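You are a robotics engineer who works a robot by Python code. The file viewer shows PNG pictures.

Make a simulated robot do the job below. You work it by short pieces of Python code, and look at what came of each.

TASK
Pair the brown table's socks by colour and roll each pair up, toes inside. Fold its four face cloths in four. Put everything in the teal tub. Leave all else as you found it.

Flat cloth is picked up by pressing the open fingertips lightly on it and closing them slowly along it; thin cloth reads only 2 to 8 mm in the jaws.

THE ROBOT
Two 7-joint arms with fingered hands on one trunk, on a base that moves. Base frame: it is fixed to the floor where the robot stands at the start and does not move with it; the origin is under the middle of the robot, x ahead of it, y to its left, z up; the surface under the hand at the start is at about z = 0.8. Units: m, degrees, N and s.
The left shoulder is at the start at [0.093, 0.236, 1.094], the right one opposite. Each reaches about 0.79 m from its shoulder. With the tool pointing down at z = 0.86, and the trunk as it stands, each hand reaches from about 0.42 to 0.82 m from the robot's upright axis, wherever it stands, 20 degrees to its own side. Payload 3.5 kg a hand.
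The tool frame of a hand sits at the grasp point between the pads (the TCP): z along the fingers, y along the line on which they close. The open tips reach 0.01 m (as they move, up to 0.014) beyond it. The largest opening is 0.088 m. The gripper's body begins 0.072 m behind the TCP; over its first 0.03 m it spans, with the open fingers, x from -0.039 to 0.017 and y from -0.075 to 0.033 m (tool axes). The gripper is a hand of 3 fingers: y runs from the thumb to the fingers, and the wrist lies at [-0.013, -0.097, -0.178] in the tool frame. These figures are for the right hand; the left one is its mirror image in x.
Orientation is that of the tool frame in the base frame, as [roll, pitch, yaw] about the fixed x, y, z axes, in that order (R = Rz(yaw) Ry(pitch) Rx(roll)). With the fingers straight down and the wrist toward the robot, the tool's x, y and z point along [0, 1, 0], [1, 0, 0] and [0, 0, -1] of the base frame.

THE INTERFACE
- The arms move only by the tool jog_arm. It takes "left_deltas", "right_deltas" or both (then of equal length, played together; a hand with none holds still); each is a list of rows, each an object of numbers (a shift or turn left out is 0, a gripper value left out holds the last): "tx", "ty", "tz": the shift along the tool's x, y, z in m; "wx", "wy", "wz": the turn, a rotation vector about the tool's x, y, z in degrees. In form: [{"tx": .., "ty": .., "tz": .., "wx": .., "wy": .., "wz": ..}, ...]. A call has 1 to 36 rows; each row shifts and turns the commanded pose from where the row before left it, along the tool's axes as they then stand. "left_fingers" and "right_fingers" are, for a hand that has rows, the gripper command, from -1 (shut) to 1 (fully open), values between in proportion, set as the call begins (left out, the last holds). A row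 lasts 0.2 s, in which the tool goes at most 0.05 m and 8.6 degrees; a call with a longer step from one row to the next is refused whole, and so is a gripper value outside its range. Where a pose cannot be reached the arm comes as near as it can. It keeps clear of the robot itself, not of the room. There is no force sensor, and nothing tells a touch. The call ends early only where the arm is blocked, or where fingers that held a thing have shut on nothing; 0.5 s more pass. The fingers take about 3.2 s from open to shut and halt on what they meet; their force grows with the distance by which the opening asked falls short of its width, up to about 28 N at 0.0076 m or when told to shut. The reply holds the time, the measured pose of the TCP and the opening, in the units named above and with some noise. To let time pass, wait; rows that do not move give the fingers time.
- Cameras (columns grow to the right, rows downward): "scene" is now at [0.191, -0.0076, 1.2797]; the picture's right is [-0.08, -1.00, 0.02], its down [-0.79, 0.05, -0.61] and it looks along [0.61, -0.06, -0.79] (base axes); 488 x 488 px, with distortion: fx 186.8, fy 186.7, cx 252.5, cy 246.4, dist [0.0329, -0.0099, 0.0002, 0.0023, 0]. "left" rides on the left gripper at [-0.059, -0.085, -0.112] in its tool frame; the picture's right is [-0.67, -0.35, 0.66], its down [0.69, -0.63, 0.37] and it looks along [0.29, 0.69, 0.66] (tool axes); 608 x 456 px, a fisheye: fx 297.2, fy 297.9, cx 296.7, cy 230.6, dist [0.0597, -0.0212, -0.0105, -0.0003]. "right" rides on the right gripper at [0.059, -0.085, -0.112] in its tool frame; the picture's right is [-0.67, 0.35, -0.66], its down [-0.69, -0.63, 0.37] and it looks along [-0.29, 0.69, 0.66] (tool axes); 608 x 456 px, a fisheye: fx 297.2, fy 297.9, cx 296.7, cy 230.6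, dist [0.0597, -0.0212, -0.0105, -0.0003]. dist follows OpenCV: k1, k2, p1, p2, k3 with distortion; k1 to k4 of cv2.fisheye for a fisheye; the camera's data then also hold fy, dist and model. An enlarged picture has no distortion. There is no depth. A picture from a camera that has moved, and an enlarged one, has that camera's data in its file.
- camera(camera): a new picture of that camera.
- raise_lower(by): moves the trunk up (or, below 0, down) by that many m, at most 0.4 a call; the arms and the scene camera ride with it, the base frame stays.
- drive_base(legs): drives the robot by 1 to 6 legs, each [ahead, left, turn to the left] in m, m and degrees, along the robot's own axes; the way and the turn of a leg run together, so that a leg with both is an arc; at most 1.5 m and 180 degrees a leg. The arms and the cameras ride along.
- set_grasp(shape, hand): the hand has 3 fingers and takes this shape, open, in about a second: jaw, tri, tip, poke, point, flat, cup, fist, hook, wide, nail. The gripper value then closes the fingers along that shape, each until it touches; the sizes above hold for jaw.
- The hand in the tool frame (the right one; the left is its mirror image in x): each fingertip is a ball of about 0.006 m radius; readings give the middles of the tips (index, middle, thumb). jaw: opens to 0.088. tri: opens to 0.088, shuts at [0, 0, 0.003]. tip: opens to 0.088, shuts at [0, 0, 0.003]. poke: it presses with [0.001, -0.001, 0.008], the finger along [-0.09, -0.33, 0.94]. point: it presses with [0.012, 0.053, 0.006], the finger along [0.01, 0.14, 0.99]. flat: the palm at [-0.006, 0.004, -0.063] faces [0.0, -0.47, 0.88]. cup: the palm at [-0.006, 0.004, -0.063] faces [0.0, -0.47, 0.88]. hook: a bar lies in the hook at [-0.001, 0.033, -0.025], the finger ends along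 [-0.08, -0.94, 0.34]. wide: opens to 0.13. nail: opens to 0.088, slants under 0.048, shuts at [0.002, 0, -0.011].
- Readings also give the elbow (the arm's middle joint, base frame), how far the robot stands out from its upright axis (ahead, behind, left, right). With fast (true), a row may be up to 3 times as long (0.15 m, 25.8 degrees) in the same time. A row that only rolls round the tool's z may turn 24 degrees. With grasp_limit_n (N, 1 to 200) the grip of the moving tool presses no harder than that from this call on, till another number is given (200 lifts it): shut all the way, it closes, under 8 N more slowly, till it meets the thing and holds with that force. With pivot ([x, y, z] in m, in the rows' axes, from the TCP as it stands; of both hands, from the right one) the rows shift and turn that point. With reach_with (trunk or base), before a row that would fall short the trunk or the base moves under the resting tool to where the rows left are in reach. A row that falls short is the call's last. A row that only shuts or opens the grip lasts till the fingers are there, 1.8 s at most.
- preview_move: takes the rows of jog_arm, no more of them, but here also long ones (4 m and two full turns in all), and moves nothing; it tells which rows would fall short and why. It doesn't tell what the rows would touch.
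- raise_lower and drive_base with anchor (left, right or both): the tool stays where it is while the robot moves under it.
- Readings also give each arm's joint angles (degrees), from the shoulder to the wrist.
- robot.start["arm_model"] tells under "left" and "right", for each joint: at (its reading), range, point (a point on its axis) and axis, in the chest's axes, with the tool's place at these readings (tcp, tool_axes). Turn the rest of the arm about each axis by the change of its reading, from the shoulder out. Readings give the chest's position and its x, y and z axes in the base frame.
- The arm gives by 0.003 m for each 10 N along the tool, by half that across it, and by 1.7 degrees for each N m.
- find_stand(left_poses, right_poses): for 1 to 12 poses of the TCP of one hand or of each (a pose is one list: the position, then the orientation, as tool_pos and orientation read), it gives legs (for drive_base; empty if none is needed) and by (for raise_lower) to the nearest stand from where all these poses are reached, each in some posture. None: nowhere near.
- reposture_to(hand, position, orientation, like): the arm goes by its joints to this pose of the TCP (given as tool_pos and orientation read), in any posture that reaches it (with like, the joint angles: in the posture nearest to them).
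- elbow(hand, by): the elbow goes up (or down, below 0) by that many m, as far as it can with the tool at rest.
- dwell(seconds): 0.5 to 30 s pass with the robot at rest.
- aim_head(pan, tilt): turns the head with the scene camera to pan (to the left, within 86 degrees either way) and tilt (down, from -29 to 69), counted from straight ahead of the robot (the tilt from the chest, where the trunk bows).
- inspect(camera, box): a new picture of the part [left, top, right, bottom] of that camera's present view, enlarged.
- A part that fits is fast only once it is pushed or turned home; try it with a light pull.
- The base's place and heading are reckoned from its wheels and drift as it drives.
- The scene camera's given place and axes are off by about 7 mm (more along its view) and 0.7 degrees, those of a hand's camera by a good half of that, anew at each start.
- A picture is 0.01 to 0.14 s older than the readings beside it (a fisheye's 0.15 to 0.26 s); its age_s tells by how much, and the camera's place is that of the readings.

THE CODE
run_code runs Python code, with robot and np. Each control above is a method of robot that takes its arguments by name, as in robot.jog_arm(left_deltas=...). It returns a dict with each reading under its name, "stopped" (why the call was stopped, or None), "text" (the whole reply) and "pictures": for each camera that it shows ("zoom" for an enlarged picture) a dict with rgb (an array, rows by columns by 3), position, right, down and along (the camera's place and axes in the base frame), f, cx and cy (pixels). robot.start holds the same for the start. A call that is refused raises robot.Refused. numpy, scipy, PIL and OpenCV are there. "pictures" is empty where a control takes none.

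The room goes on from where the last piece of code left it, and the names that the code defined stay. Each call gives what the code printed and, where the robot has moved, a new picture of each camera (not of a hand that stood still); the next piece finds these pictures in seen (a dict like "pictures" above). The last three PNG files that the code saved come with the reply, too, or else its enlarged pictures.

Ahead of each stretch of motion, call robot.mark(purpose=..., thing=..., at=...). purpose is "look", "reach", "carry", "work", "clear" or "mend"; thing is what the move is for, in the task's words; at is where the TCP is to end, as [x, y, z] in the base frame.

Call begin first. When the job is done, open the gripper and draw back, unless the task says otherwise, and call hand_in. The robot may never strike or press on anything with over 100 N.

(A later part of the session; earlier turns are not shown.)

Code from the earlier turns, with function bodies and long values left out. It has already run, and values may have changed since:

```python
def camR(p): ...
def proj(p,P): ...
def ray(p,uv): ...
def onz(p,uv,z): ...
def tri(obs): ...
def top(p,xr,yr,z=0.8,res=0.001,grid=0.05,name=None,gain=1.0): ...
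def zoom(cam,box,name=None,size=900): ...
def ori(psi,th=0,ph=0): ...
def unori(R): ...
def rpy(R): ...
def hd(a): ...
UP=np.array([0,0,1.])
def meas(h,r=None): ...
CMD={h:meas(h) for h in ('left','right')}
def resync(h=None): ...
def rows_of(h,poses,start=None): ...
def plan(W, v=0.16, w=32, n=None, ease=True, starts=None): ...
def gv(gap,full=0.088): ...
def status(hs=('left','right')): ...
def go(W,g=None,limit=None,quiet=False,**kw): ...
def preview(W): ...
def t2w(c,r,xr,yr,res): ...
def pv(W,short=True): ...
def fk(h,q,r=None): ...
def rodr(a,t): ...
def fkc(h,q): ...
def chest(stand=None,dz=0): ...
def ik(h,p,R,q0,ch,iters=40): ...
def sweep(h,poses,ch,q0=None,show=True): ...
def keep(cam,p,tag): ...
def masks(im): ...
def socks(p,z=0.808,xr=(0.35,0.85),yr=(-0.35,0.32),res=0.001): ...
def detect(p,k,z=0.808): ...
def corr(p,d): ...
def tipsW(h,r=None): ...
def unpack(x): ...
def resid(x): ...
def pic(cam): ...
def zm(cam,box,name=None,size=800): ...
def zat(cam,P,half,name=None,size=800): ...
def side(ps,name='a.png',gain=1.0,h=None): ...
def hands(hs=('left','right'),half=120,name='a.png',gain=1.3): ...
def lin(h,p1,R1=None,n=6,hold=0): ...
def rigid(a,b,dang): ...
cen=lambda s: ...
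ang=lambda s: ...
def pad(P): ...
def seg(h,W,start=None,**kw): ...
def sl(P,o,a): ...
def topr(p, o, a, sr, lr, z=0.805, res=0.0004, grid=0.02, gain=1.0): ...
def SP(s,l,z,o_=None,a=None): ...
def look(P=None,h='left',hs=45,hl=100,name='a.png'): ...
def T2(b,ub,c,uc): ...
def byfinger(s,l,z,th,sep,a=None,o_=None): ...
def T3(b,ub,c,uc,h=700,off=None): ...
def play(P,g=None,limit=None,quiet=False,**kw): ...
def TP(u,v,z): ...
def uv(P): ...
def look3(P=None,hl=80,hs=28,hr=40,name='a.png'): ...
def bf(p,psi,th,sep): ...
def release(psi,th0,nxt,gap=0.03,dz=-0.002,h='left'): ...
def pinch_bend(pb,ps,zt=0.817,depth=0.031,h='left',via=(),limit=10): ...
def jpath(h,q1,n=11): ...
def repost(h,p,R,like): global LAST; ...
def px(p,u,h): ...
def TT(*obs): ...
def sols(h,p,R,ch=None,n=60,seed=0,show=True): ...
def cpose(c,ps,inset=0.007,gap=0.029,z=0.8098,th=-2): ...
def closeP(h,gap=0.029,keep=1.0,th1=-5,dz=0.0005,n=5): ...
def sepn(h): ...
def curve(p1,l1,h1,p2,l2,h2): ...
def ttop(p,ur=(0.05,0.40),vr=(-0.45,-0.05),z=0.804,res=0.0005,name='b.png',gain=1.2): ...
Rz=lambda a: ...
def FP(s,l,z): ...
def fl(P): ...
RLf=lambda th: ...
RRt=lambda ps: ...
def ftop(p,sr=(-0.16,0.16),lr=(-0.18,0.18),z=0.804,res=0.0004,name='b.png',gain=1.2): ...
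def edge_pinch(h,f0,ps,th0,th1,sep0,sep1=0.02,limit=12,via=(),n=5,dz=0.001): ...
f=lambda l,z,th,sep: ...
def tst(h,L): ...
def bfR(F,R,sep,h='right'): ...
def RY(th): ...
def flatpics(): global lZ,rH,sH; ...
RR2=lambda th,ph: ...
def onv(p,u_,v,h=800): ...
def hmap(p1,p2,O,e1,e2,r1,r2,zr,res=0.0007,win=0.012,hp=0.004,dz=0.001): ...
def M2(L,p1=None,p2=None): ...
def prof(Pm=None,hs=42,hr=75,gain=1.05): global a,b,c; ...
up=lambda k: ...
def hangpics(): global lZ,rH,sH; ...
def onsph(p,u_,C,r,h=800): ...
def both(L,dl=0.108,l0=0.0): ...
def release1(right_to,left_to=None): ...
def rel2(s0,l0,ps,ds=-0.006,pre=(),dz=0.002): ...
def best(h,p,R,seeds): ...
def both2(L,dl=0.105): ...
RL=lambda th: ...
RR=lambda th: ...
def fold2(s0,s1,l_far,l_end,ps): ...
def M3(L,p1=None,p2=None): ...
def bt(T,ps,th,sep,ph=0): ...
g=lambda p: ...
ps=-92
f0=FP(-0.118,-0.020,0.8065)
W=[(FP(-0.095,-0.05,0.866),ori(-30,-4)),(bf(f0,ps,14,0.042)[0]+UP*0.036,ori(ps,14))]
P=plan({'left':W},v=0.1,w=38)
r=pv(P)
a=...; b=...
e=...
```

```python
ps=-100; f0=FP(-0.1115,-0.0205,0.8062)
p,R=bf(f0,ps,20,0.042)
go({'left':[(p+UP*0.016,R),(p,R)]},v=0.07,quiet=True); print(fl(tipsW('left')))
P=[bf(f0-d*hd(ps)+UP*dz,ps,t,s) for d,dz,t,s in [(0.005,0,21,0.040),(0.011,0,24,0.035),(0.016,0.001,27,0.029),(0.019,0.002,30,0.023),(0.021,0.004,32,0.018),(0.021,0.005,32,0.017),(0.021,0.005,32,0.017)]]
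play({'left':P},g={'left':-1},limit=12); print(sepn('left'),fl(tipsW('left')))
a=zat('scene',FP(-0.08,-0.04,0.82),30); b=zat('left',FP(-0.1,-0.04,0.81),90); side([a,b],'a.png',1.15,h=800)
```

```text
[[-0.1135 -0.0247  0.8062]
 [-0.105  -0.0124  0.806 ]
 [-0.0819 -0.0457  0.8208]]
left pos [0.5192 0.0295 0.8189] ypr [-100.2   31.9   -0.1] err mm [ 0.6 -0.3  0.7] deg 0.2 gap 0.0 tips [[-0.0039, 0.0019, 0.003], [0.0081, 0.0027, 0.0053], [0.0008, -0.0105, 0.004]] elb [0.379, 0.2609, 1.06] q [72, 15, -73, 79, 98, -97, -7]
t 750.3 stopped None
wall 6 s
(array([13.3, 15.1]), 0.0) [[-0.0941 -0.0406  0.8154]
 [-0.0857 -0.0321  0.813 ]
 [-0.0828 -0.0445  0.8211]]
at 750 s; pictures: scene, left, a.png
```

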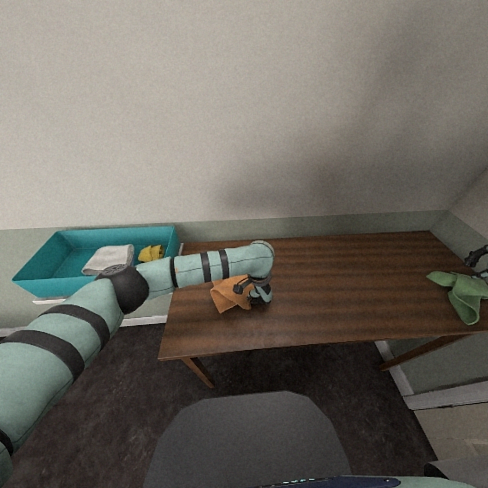

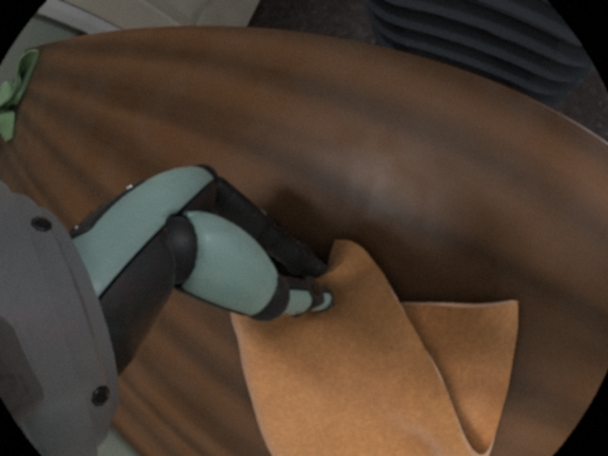

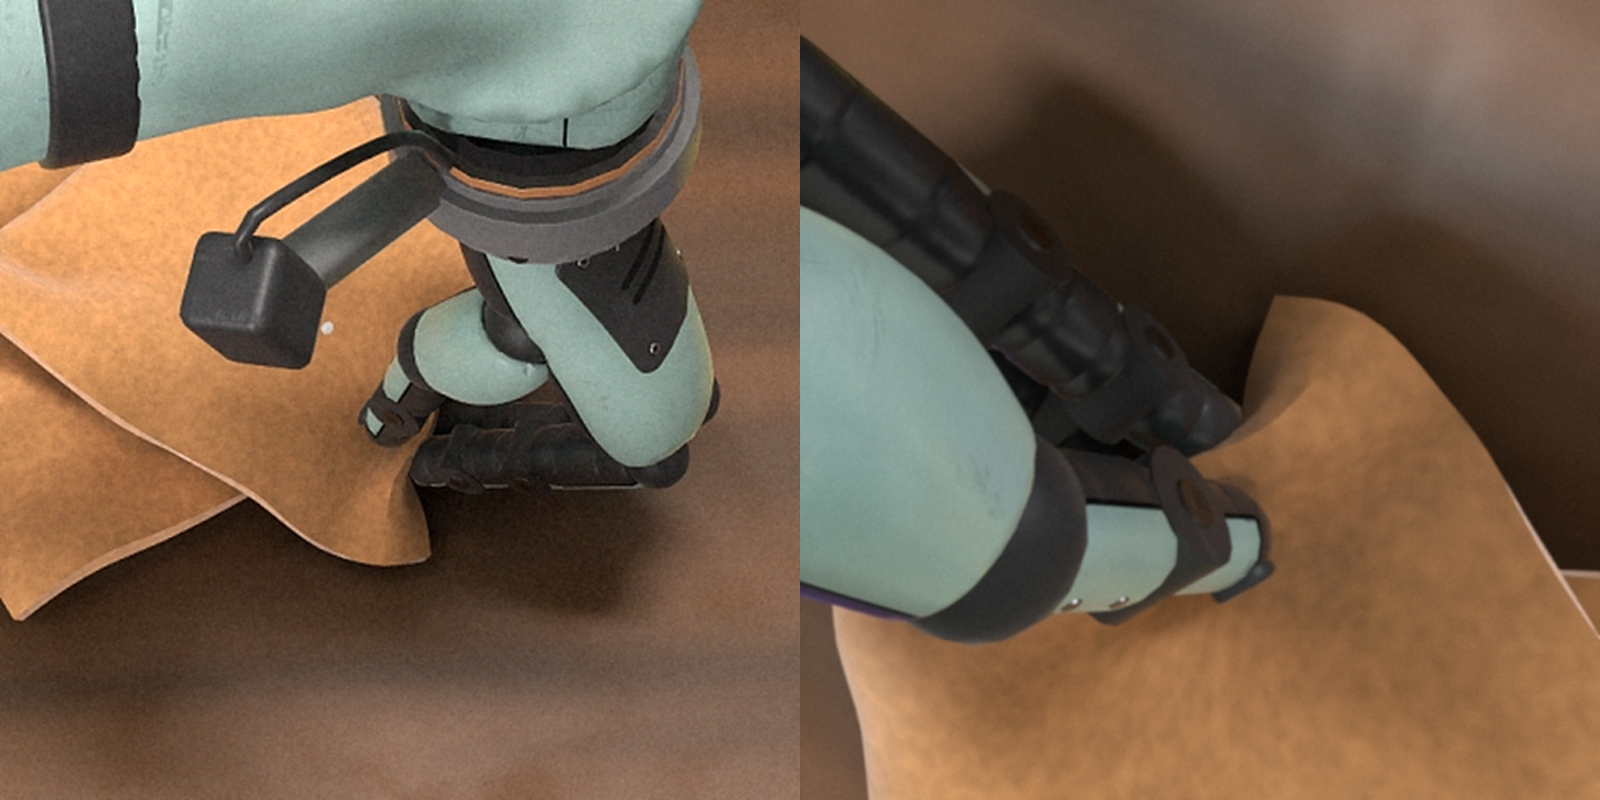

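```python
W=[(FP(-0.085,-0.046,0.834),ori(-103,33)),(FP(-0.074,-0.066,0.851),ori(-113,34)),(FP(-0.061,-0.088,0.853),ori(-124,34))]
P=plan({'left':W},v=0.055,w=22); r=pv(P); print(r[:100])
if r.startswith('every'):
    play(P); print(sepn('left'))
    a=zat('scene',FP(-0.04,-0.07,0.82),40); b=zat('left',FP(-0.05,-0.1,0.82),150); side([a,b],'a.png',1.15,h=800)
    ftop(a,(-0.16,0.12),(-0.18,0.12),z=0.815,name='c.png')
```

```text
every row is in reach
left pos [0.5131 0.087  0.853 ] ypr [-123.8   33.8    0.4] err mm [ 0.6 -0.9 -0. ] deg 0.4 gap 0.0 tips [[-0.0021, 0.0025, 0.0031], [0.0104, 0.0018, 0.0039], [0.0019, -0.0099, 0.0042]] elb [0.371, 0.317, 1.078] q [72, 26, -71, 93, 104, -104, -25]
t 752.4 stopped None
wall 9 s
(array([13.1, 14.5]), 0.0)
at 752 s; pictures: scene, left, a.png, c.png
```

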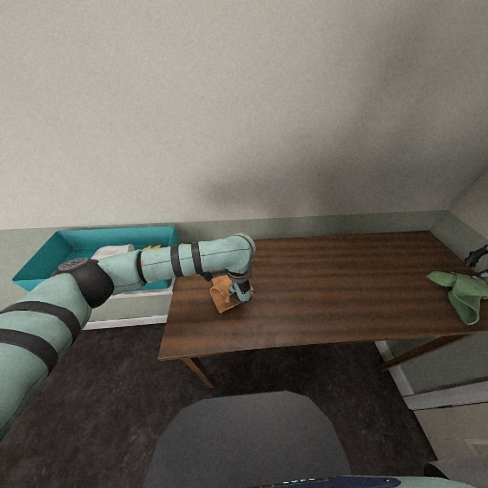

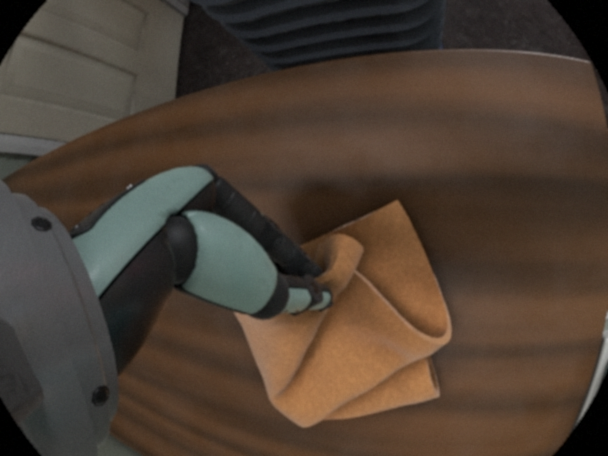

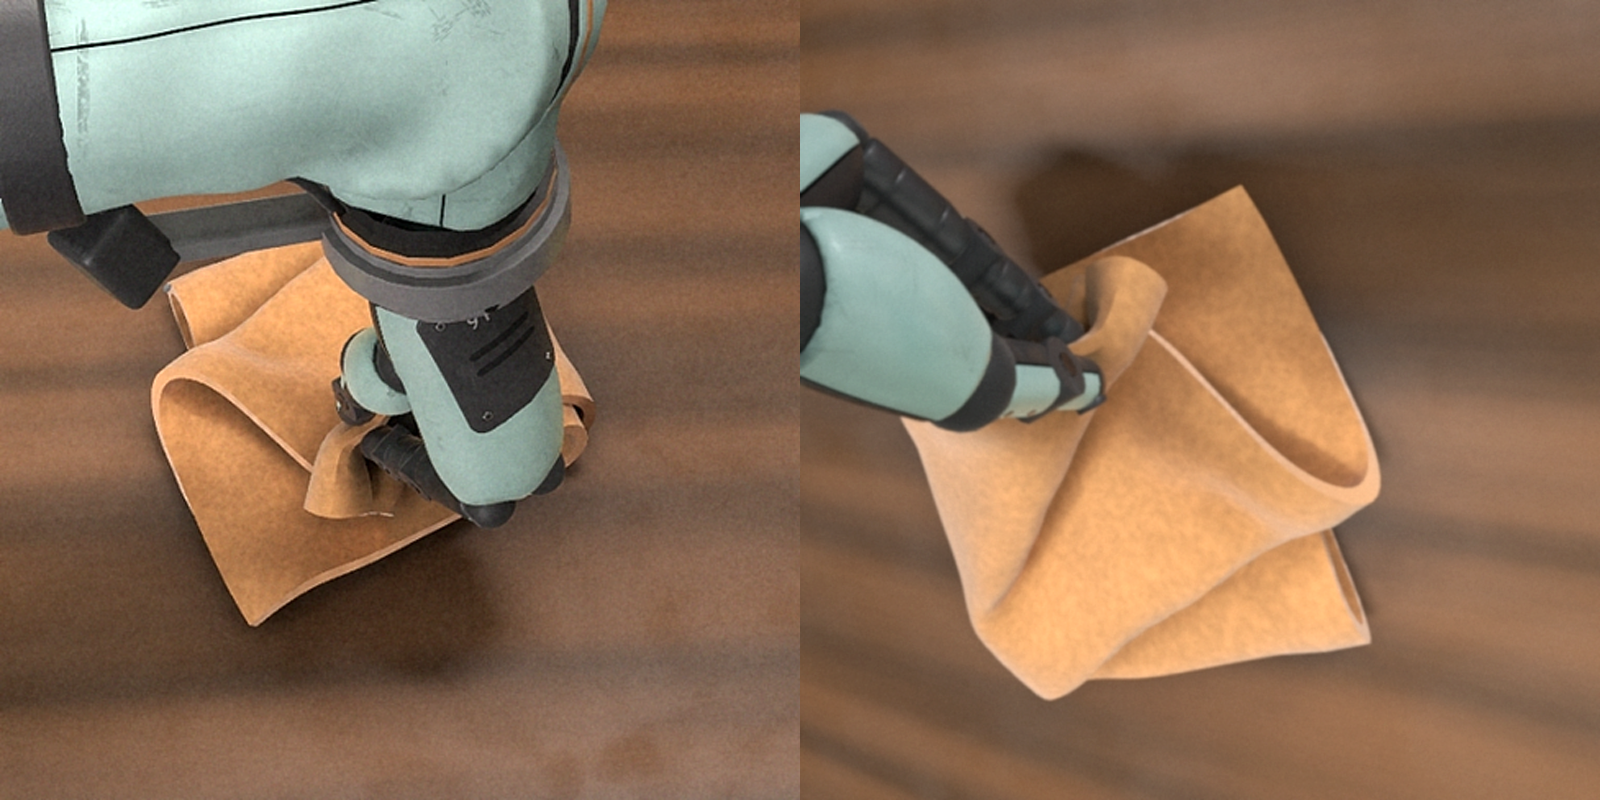

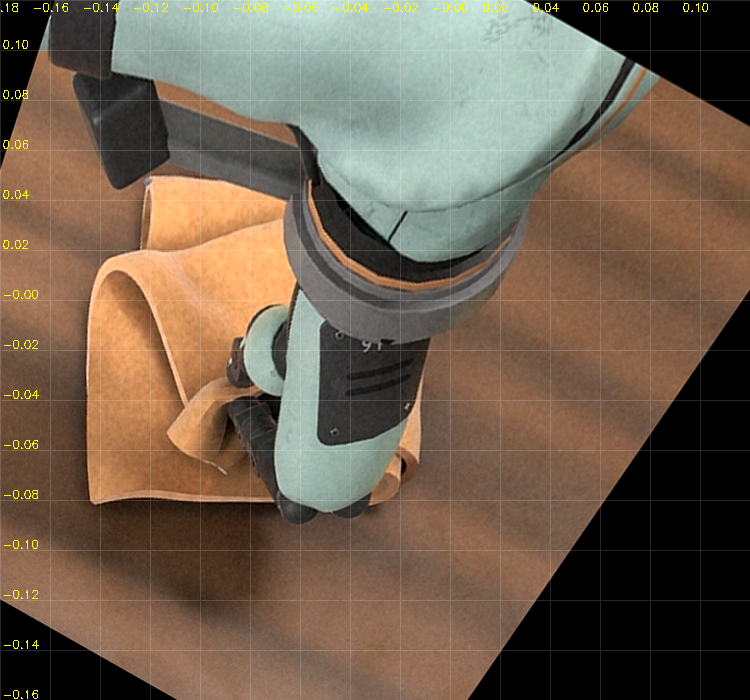

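```python
W=[(FP(-0.048,-0.083,0.872),ori(-124,32)),(FP(-0.026,-0.076,0.887),ori(-124,28))]
P=plan({'left':W},v=0.06,w=22); r=pv(P); print(r[:100])
if r.startswith('every'):
    play(P); print(sepn('left'))
    a=zat('scene',FP(-0.04,-0.07,0.82),40); b=zat('left',FP(-0.02,-0.09,0.83),150); side([a,b],'a.png',1.15,h=800)
    ftop(a,(-0.16,0.12),(-0.18,0.12),z=0.815,name='c.png')
```

```text
every row is in reach
left pos [0.548  0.0993 0.8878] ypr [-123.9   27.9   -0.1] err mm [ 0.5 -0.6  0.8] deg 0.2 gap 0.0 tips [[-0.0019, 0.0022, 0.0038], [0.0107, 0.002, 0.0046], [0.0019, -0.0099, 0.0042]] elb [0.377, 0.32, 1.098] q [75, 27, -66, 85, 114, -105, -34]
t 754.0 stopped None
wall 6 s
(array([12.7, 14.8]), 0.0)
at 754 s; pictures: scene, left, a.png, c.png
```

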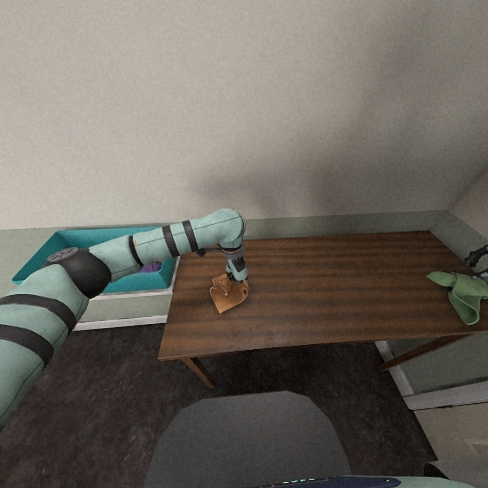

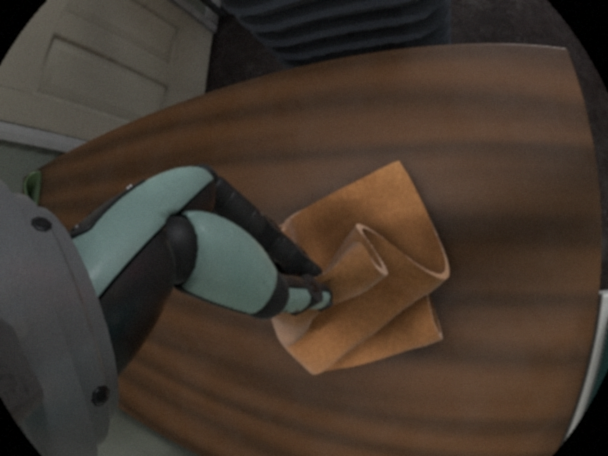

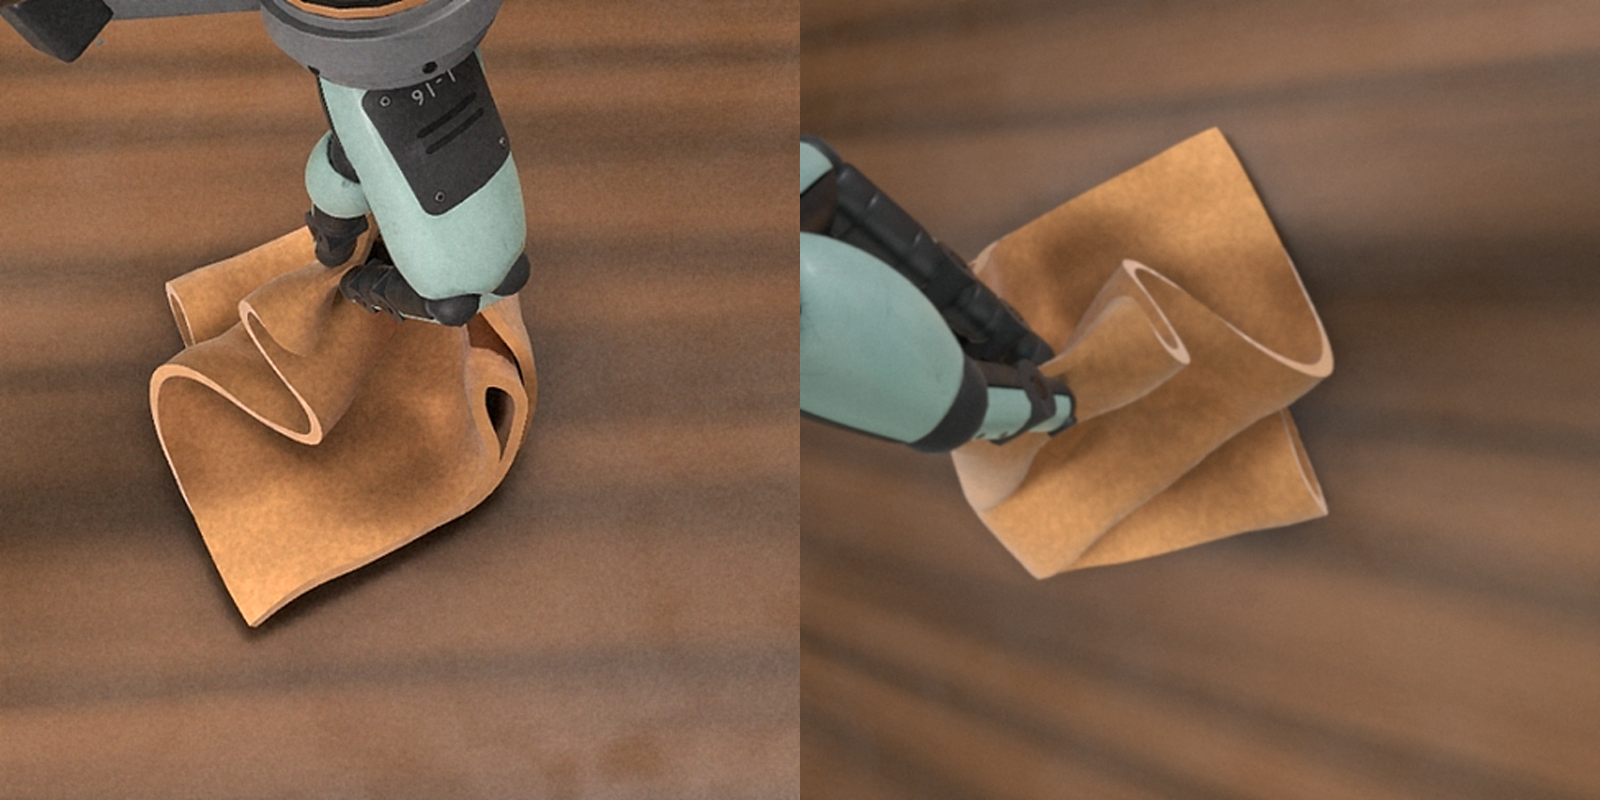

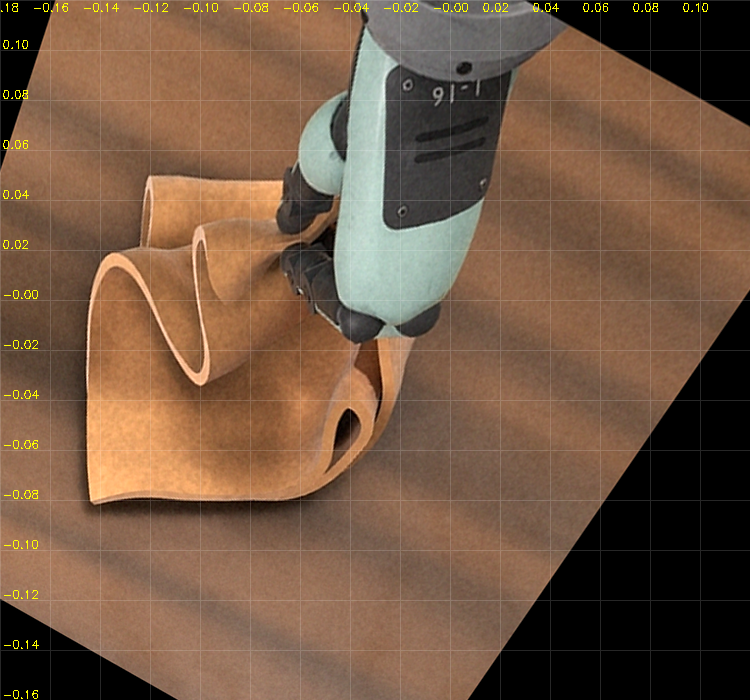

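```python
W=[(FP(-0.055,-0.078,0.868),ori(-122,32)),(FP(-0.085,-0.086,0.85),ori(-116,36)),(FP(-0.092,-0.09,0.838),ori(-112,38))]
P=plan({'left':W},v=0.065,w=22); r=pv(P); print(r[:100])
if r.startswith('every'):
    play(P); print(sepn('left'))
    a=zat('scene',FP(-0.04,-0.07,0.82),40); b=zat('left',FP(-0.04,-0.09,0.83),150); side([a,b],'a.png',1.15,h=800)
    ftop(a,(-0.16,0.12),(-0.18,0.12),z=0.815,name='c.png')
```

```text
every row is in reach
left pos [0.4873 0.0695 0.8385] ypr [-112.    37.9    0.3] err mm [ 0.5 -1.   0.5] deg 0.3 gap 0.0 tips [[-0.0021, 0.0025, 0.0032], [0.0105, 0.0015, 0.0043], [0.0019, -0.0099, 0.0042]] elb [0.376, 0.3, 1.075] q [73, 23, -76, 95, 100, -104, -6]
t 756.0 stopped None
wall 7 s
(array([13.1, 14.3]), 0.0)
at 756 s; pictures: scene, left, a.png, c.png
```

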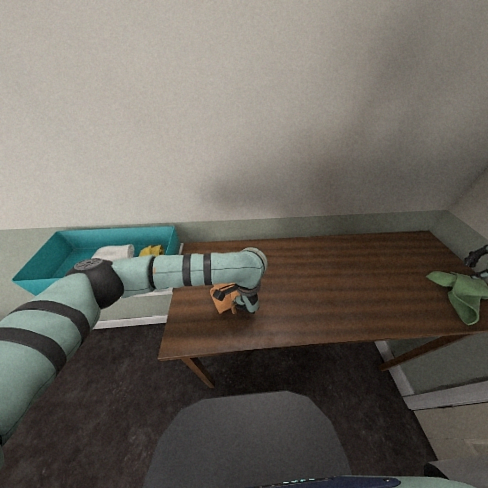

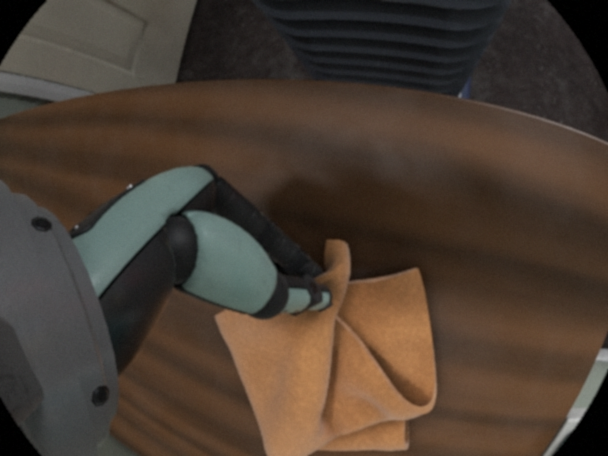

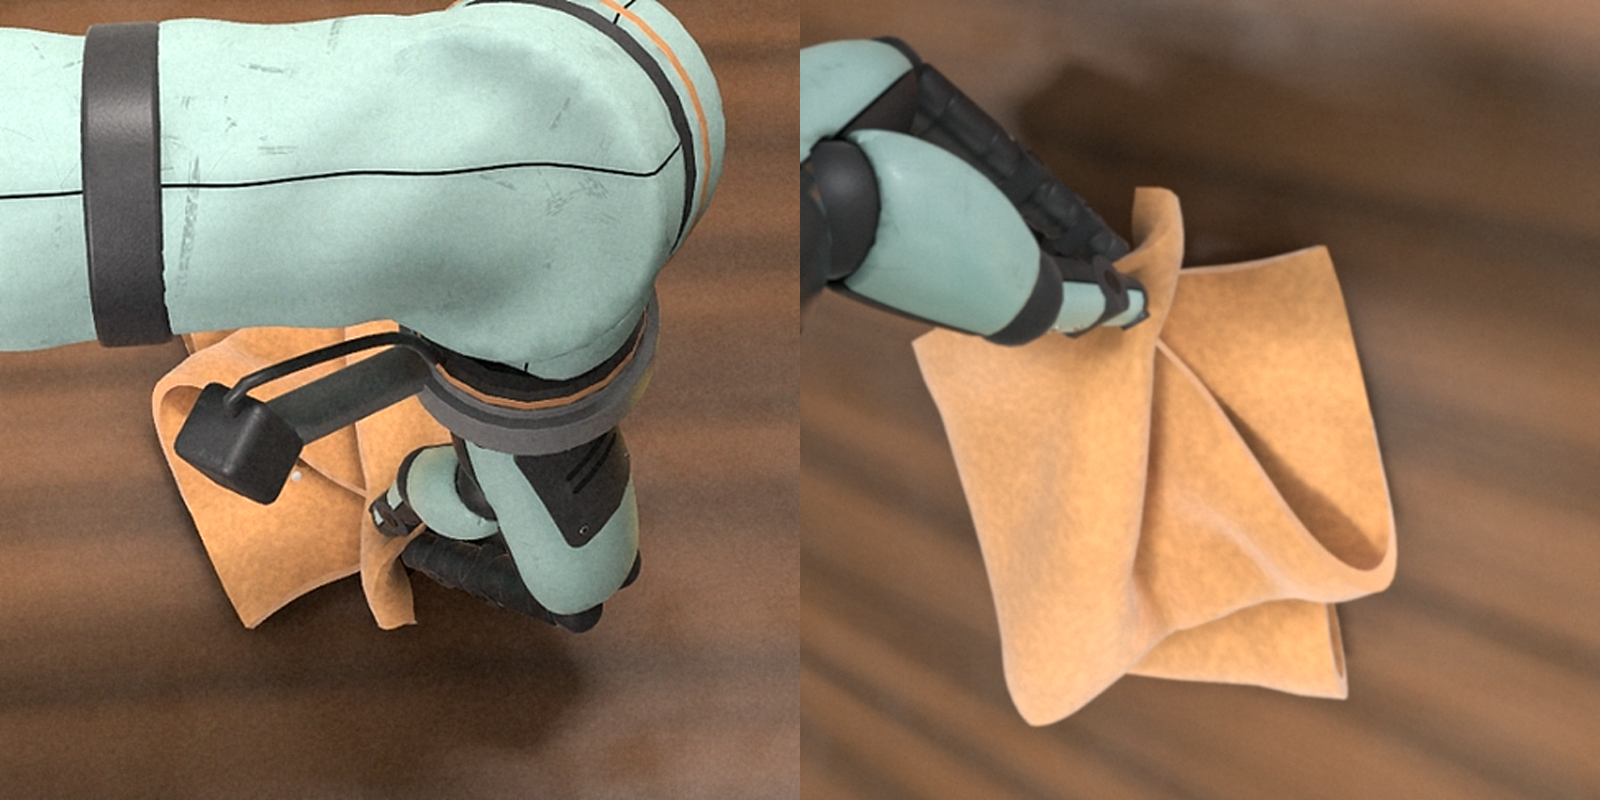

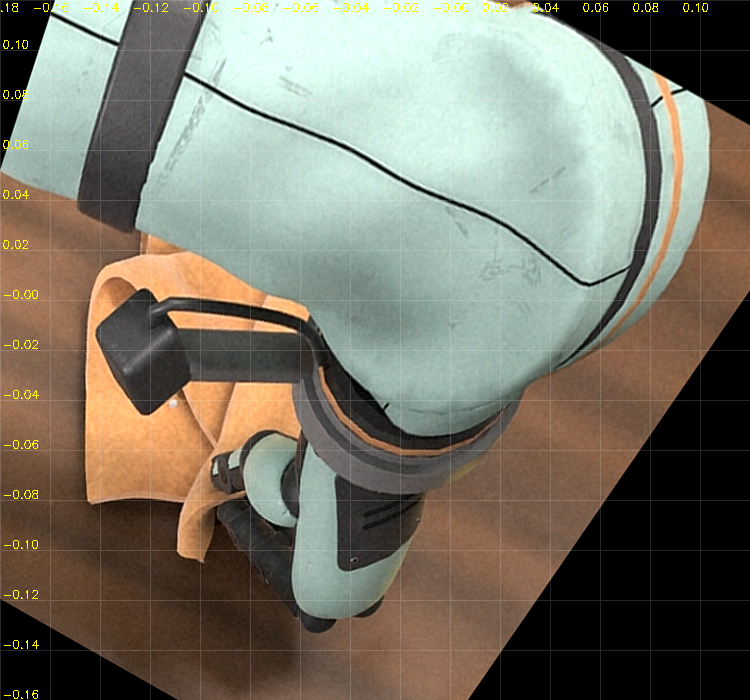

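```python
go({'left':[(FP(-0.095,-0.080,0.829),ori(-108,38))]},v=0.05,quiet=True)
p0,Ra=CMD['left']; d=hd(-108)
P=[(p0+d*x+UP*z,ori(-108,t)) for x,z,t in [(0.0,-0.001,38),(0.002,-0.002,38),(0.006,-0.003,38),(0.012,-0.003,37),(0.019,-0.002,36),(0.026,0.002,34)]]
P+=seg('left',[(p0+d*0.032+UP*0.03,ori(-104,28)),(FP(-0.07,-0.13,0.893),ori(-78,4)),(FP(-0.015,-0.165,0.875),ori(-56,-18))],start=P[-1],v=[0.08,0.12,0.12],w=36)
r=pv({'left':P}); print(r[:100],len(P))
if r.startswith('every'):
    play({'left':P},g={'left':gv(0.024)})
    a=zat('scene',FP(-0.04,-0.07,0.82),40); b=zat('left',FP(-0.04,-0.09,0.83),150); side([a,b],'a.png',1.15,h=800)
    ftop(a,(-0.16,0.12),(-0.18,0.12),z=0.815,name='c.png')
```

```text
every row is in reach 18
left pos [0.5025 0.1766 0.875 ] ypr [-55.7 -18.3  -0.1] err mm [ 0.8 -0.3  0. ] deg 0.4 gap 0.0243 tips [[-0.0051, 0.018, 0.0029], [0.0091, 0.018, 0.003], [-0.0008, -0.0189, 0.0027]] elb [0.179, 0.449, 1.003] q [30, 51, -35, 111, 94, -52, -17]
t 761.1 stopped None
wall 7 s
at 761 s; pictures: scene, left, a.png, c.png
```

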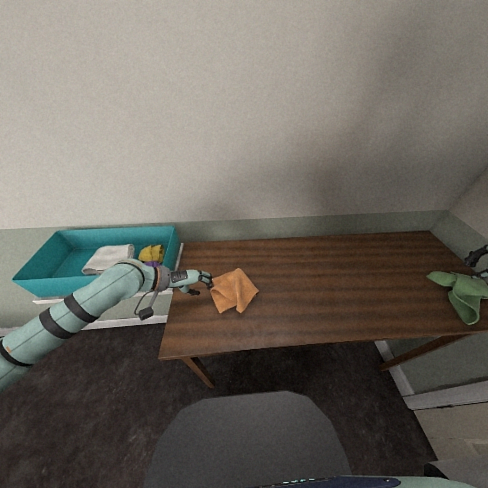

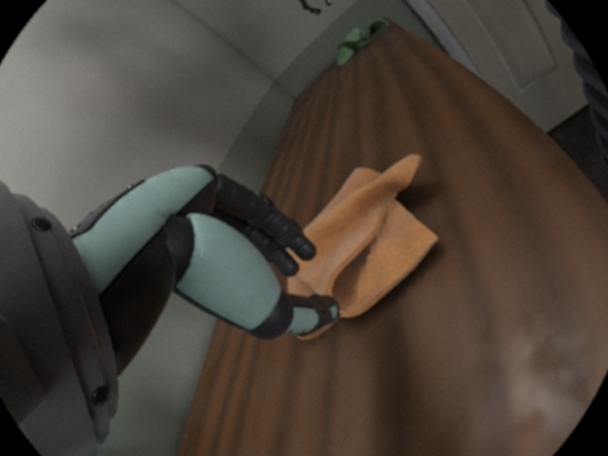

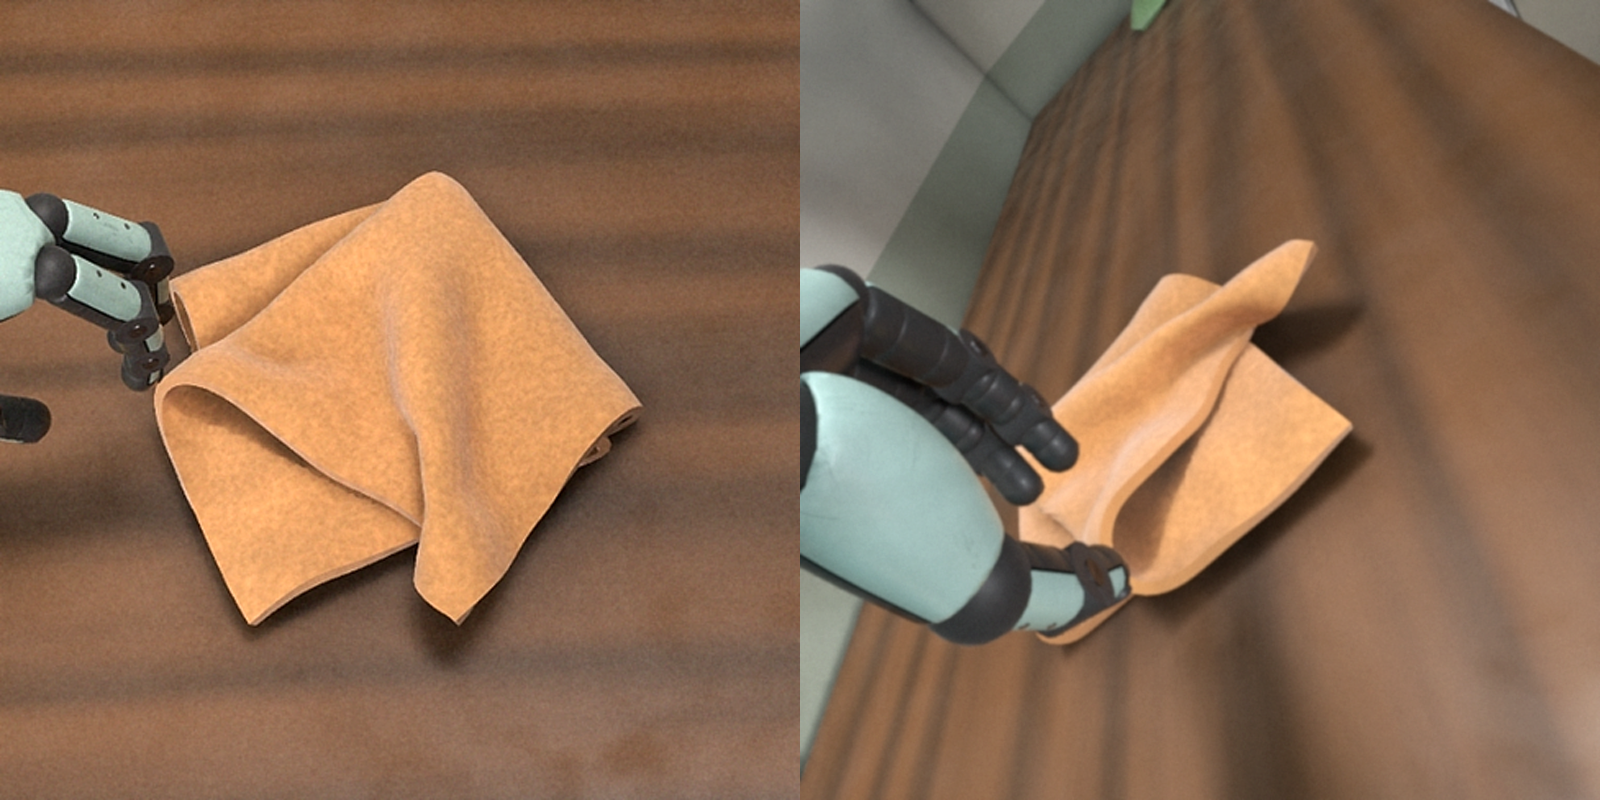

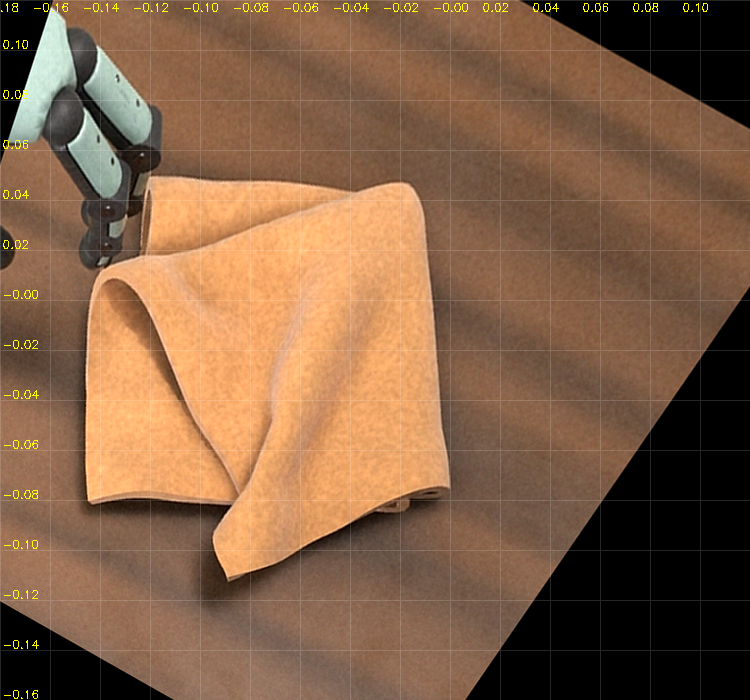

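```python
Pm=FP(-0.015,-0.125,0.822)
a=zat('scene',Pm,18); b=zat('left',Pm,65); side([a,b],'a.png',1.15,h=800)
```

```text
at 761 s; pictures: a.png
```

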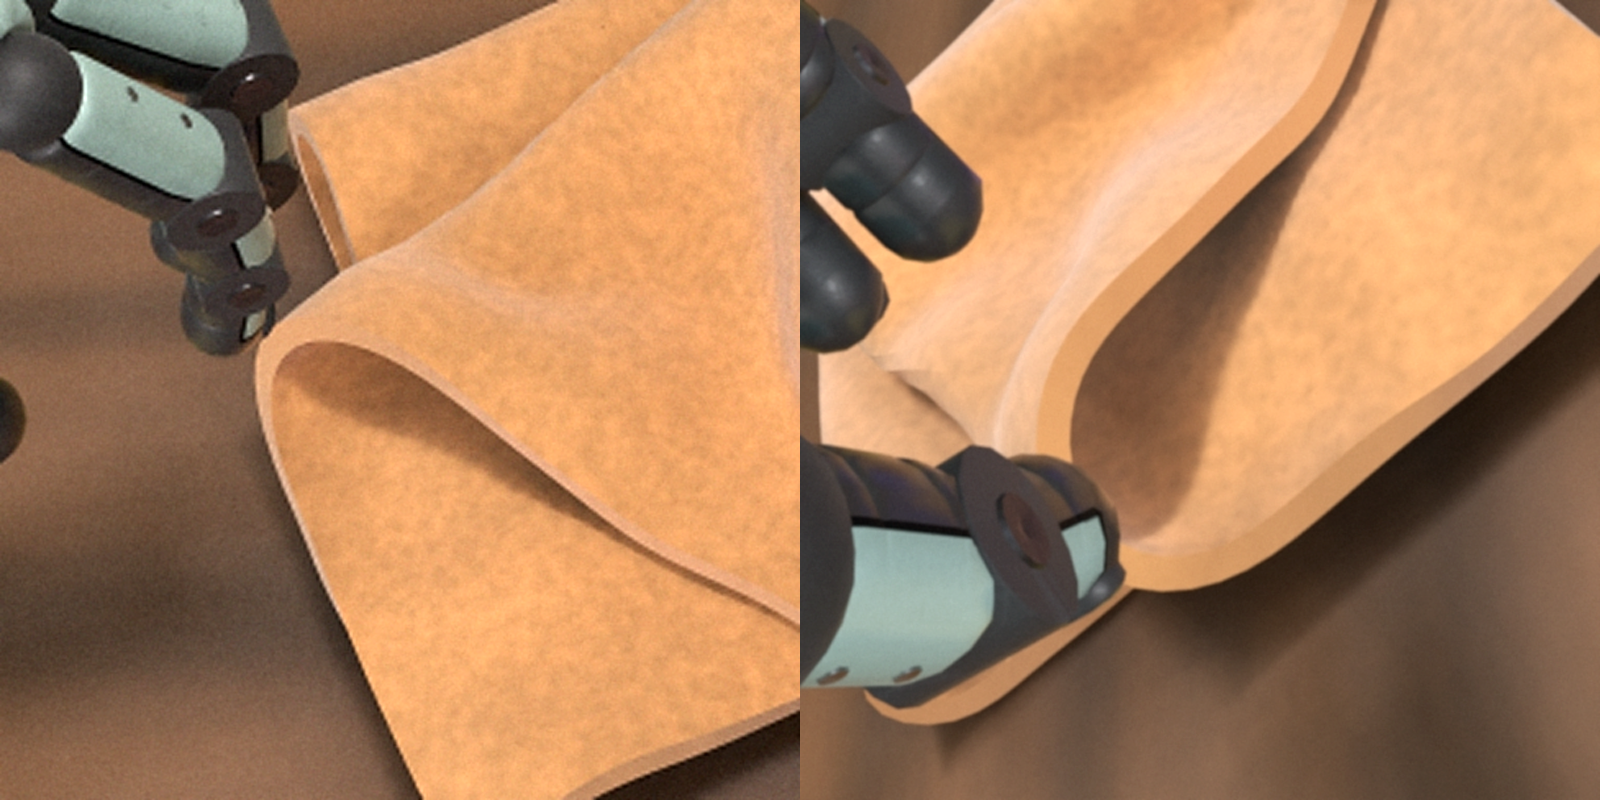

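```python
up=curve(a,[(290,352),(325,340),(370,348),(420,377),(480,422),(560,485),(650,552),(740,593)],800,b,[(290,500),(272,455),(272,410),(285,360),(320,315),(400,240),(500,145),(545,85),(585,0)],800)
print(np.c_[fl(up[:,:3]),up[:,3].round(4)])
lo=curve(a,[(272,380),(272,430),(290,485),(330,575),(380,690)],800,b,[(325,542),(370,555),(420,548),(470,515),(540,455),(620,400),(700,345),(800,250)],800)
print(np.c_[fl(lo[:,:3]),lo[:,3].round(4)])
print(fl(np.array([a['position'],b['position']])))
```

```text
[[-0.0027 -0.1375  0.8324  0.    ]
 [-0.0002 -0.1318  0.8274  0.    ]
 [-0.0087 -0.1272  0.8339  0.    ]
 [-0.0162 -0.1225  0.8329  0.    ]
 [-0.025  -0.1173  0.8289  0.    ]
 [-0.037  -0.1105  0.8235  0.0001]
 [-0.051  -0.1029  0.8189  0.    ]
 [-0.0622 -0.0939  0.8167  0.0001]]
[[ 0.0002 -0.1407  0.8226  0.    ]
 [-0.0043 -0.1433  0.8173  0.    ]
 [-0.0123 -0.1441  0.8142  0.    ]
 [-0.0281 -0.1442  0.813   0.    ]
 [-0.0467 -0.1445  0.8098  0.0001]]
[[-0.341  -0.186   1.3763]
 [-0.0631 -0.2867  0.955 ]]
at 761 s; pictures: none, as the robot has not moved
```

```python
ps,th=-34,-31
T1=FP(-0.0125,-0.1115,0.8225); T0=T1-0.036*hd(ps)+UP*0.0015
W=[bt(T0+UP*0.02-0.006*hd(ps),ps-6,th+3,0.038),bt(T0,ps,th,0.038),bt(T1,ps,th,0.038)]
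P=plan({'left':W},v=[0.09,0.05,0.04],w=28); r=pv(P); print(r[:100])
for q,e,pts in sweep('left',W,chest(),show=False): print(np.linalg.norm(pts[5]-TP(0.21,0.012,0.904)).round(3))
if r.startswith('every'):
    robot.mark(purpose='mend',thing='orange face cloth',at=[float(x) for x in W[-1][0]])
    play(P); print(fl(tipsW('left')))
    a=zat('scene',FP(-0.02,-0.1,0.82),26); b=zat('left',FP(-0.02,-0.11,0.825),95); side([a,b],'a.png',1.15,h=800)
```

```text
every row is in reach
0.157
0.162
0.145
left pos [0.5491 0.1274 0.8349] ypr [-34.  -31.1   0.1] err mm [ 0.5 -0.6  0. ] deg 0.2 gap 0.0243 tips [[-0.0051, 0.018, 0.0029], [0.0091, 0.018, 0.003], [-0.0008, -0.0189, 0.0027]] elb [0.148, 0.352, 0.91] q [17, 28, -29, 107, 52, -39, -3]
t 763.7 stopped None
wall 7 s
[[-0.0074 -0.0791  0.8417]
 [ 0.0061 -0.0835  0.8416]
 [-0.0133 -0.1106  0.8228]]
at 764 s; pictures: scene, left, a.png
```

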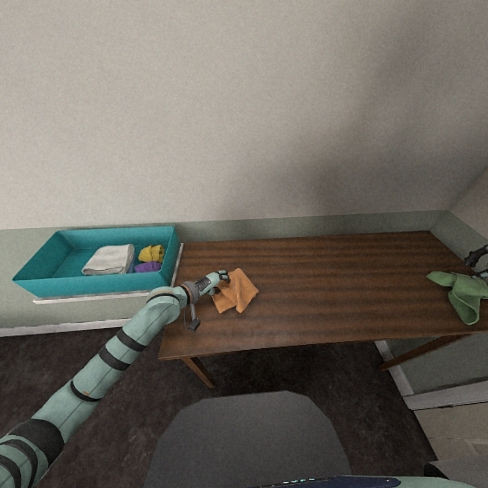

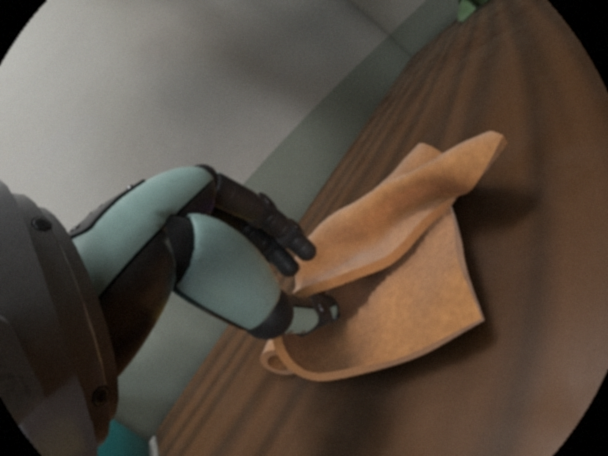

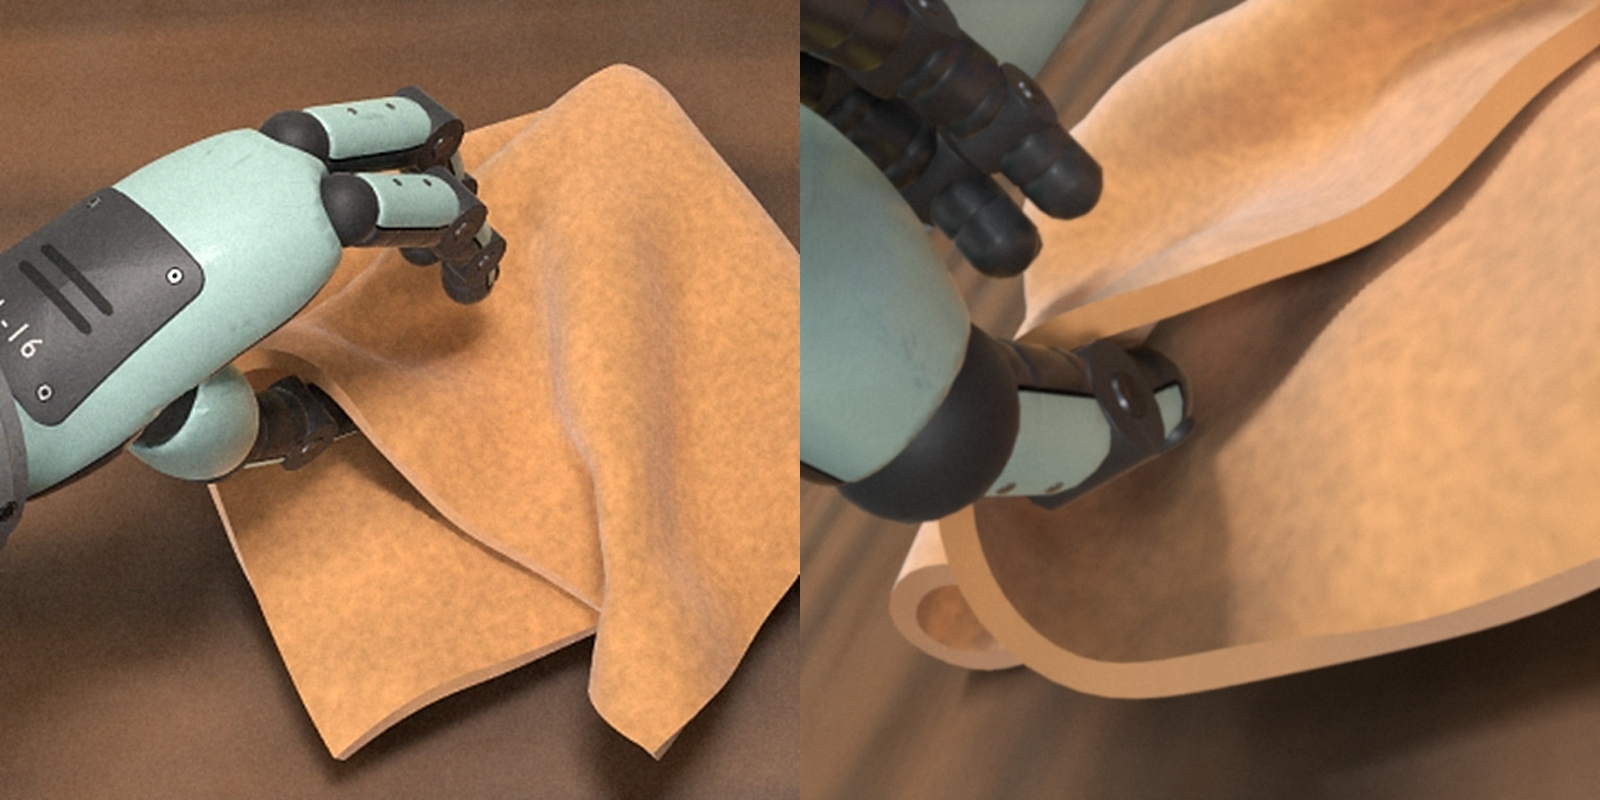

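```python
P=[bt(T1+d*hd(ps)+UP*dz,ps,t,s) for d,dz,t,s in [(0.001,0.001,-32,0.036),(0.002,0.003,-34,0.031),(0.003,0.004,-36,0.025),(0.003,0.005,-37,0.019),(0.003,0.005,-37,0.015),(0.003,0.005,-37,0.015)]]
play({'left':P},g={'left':-1},limit=9); print(sepn('left'),fl(tipsW('left')))
if sepn('left')[0].min()>11.5:
    W=[(FP(0.003,-0.112,0.841),ori(-41,-36)),(FP(0.022,-0.119,0.842),ori(-49,-34))]
    P=plan({'left':W},v=0.04,w=16); r=pv(P); print(r[:100])
    for q,e,pts in sweep('left',W,chest(),show=False): print(np.linalg.norm(pts[5]-TP(0.21,0.012,0.904)).round(3),pts[5].round(3),pts[3].round(3))
    if r.startswith('every'): play(P); print(sepn('left'))
a=zat('scene',FP(-0.02,-0.07,0.82),40); b=zat('left',FP(-0.02,-0.11,0.825),130); side([a,b],'a.png',1.15,h=800)
ftop(a,(-0.16,0.12),(-0.18,0.12),z=0.815,name='c.png');
```

```text
left pos [0.5433 0.1312 0.8349] ypr [-33.9 -37.2   0. ] err mm [ 0.9 -1.   0.5] deg 0.2 gap 0.0 tips [[-0.0046, 0.0027, 0.0028], [0.0104, 0.0016, 0.0029], [0.0006, -0.0092, 0.004]] elb [0.133, 0.363, 0.914] q [15, 31, -31, 107, 55, -26, -11]
t 765.4 stopped None
wall 7 s
(array([13. , 14.6]), 0.0) [[-0.0133 -0.0982  0.8343]
 [ 0.0007 -0.1037  0.8336]
 [-0.0111 -0.1082  0.8262]]
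every row is in reach
0.119 [0.419 0.276 0.928] [0.174 0.42  0.97 ]
0.084 [0.451 0.307 0.935] [0.185 0.413 0.967]
left pos [0.5597 0.1629 0.8421] ypr [-48.8 -34.2  -0.2] err mm [ 0.6 -0.4  0.1] deg 0.3 gap 0.0 tips [[-0.0025, 0.0021, 0.0033], [0.0103, 0.0014, 0.0028], [0.0025, -0.0096, 0.0041]] elb [0.192, 0.428, 0.983] q [31, 46, -43, 96, 111, -26, -51]
t 767.2 stopped None
wall 7 s
(array([12.7, 13.5]), 0.0)
at 767 s; pictures: scene, left, a.png, c.png
```

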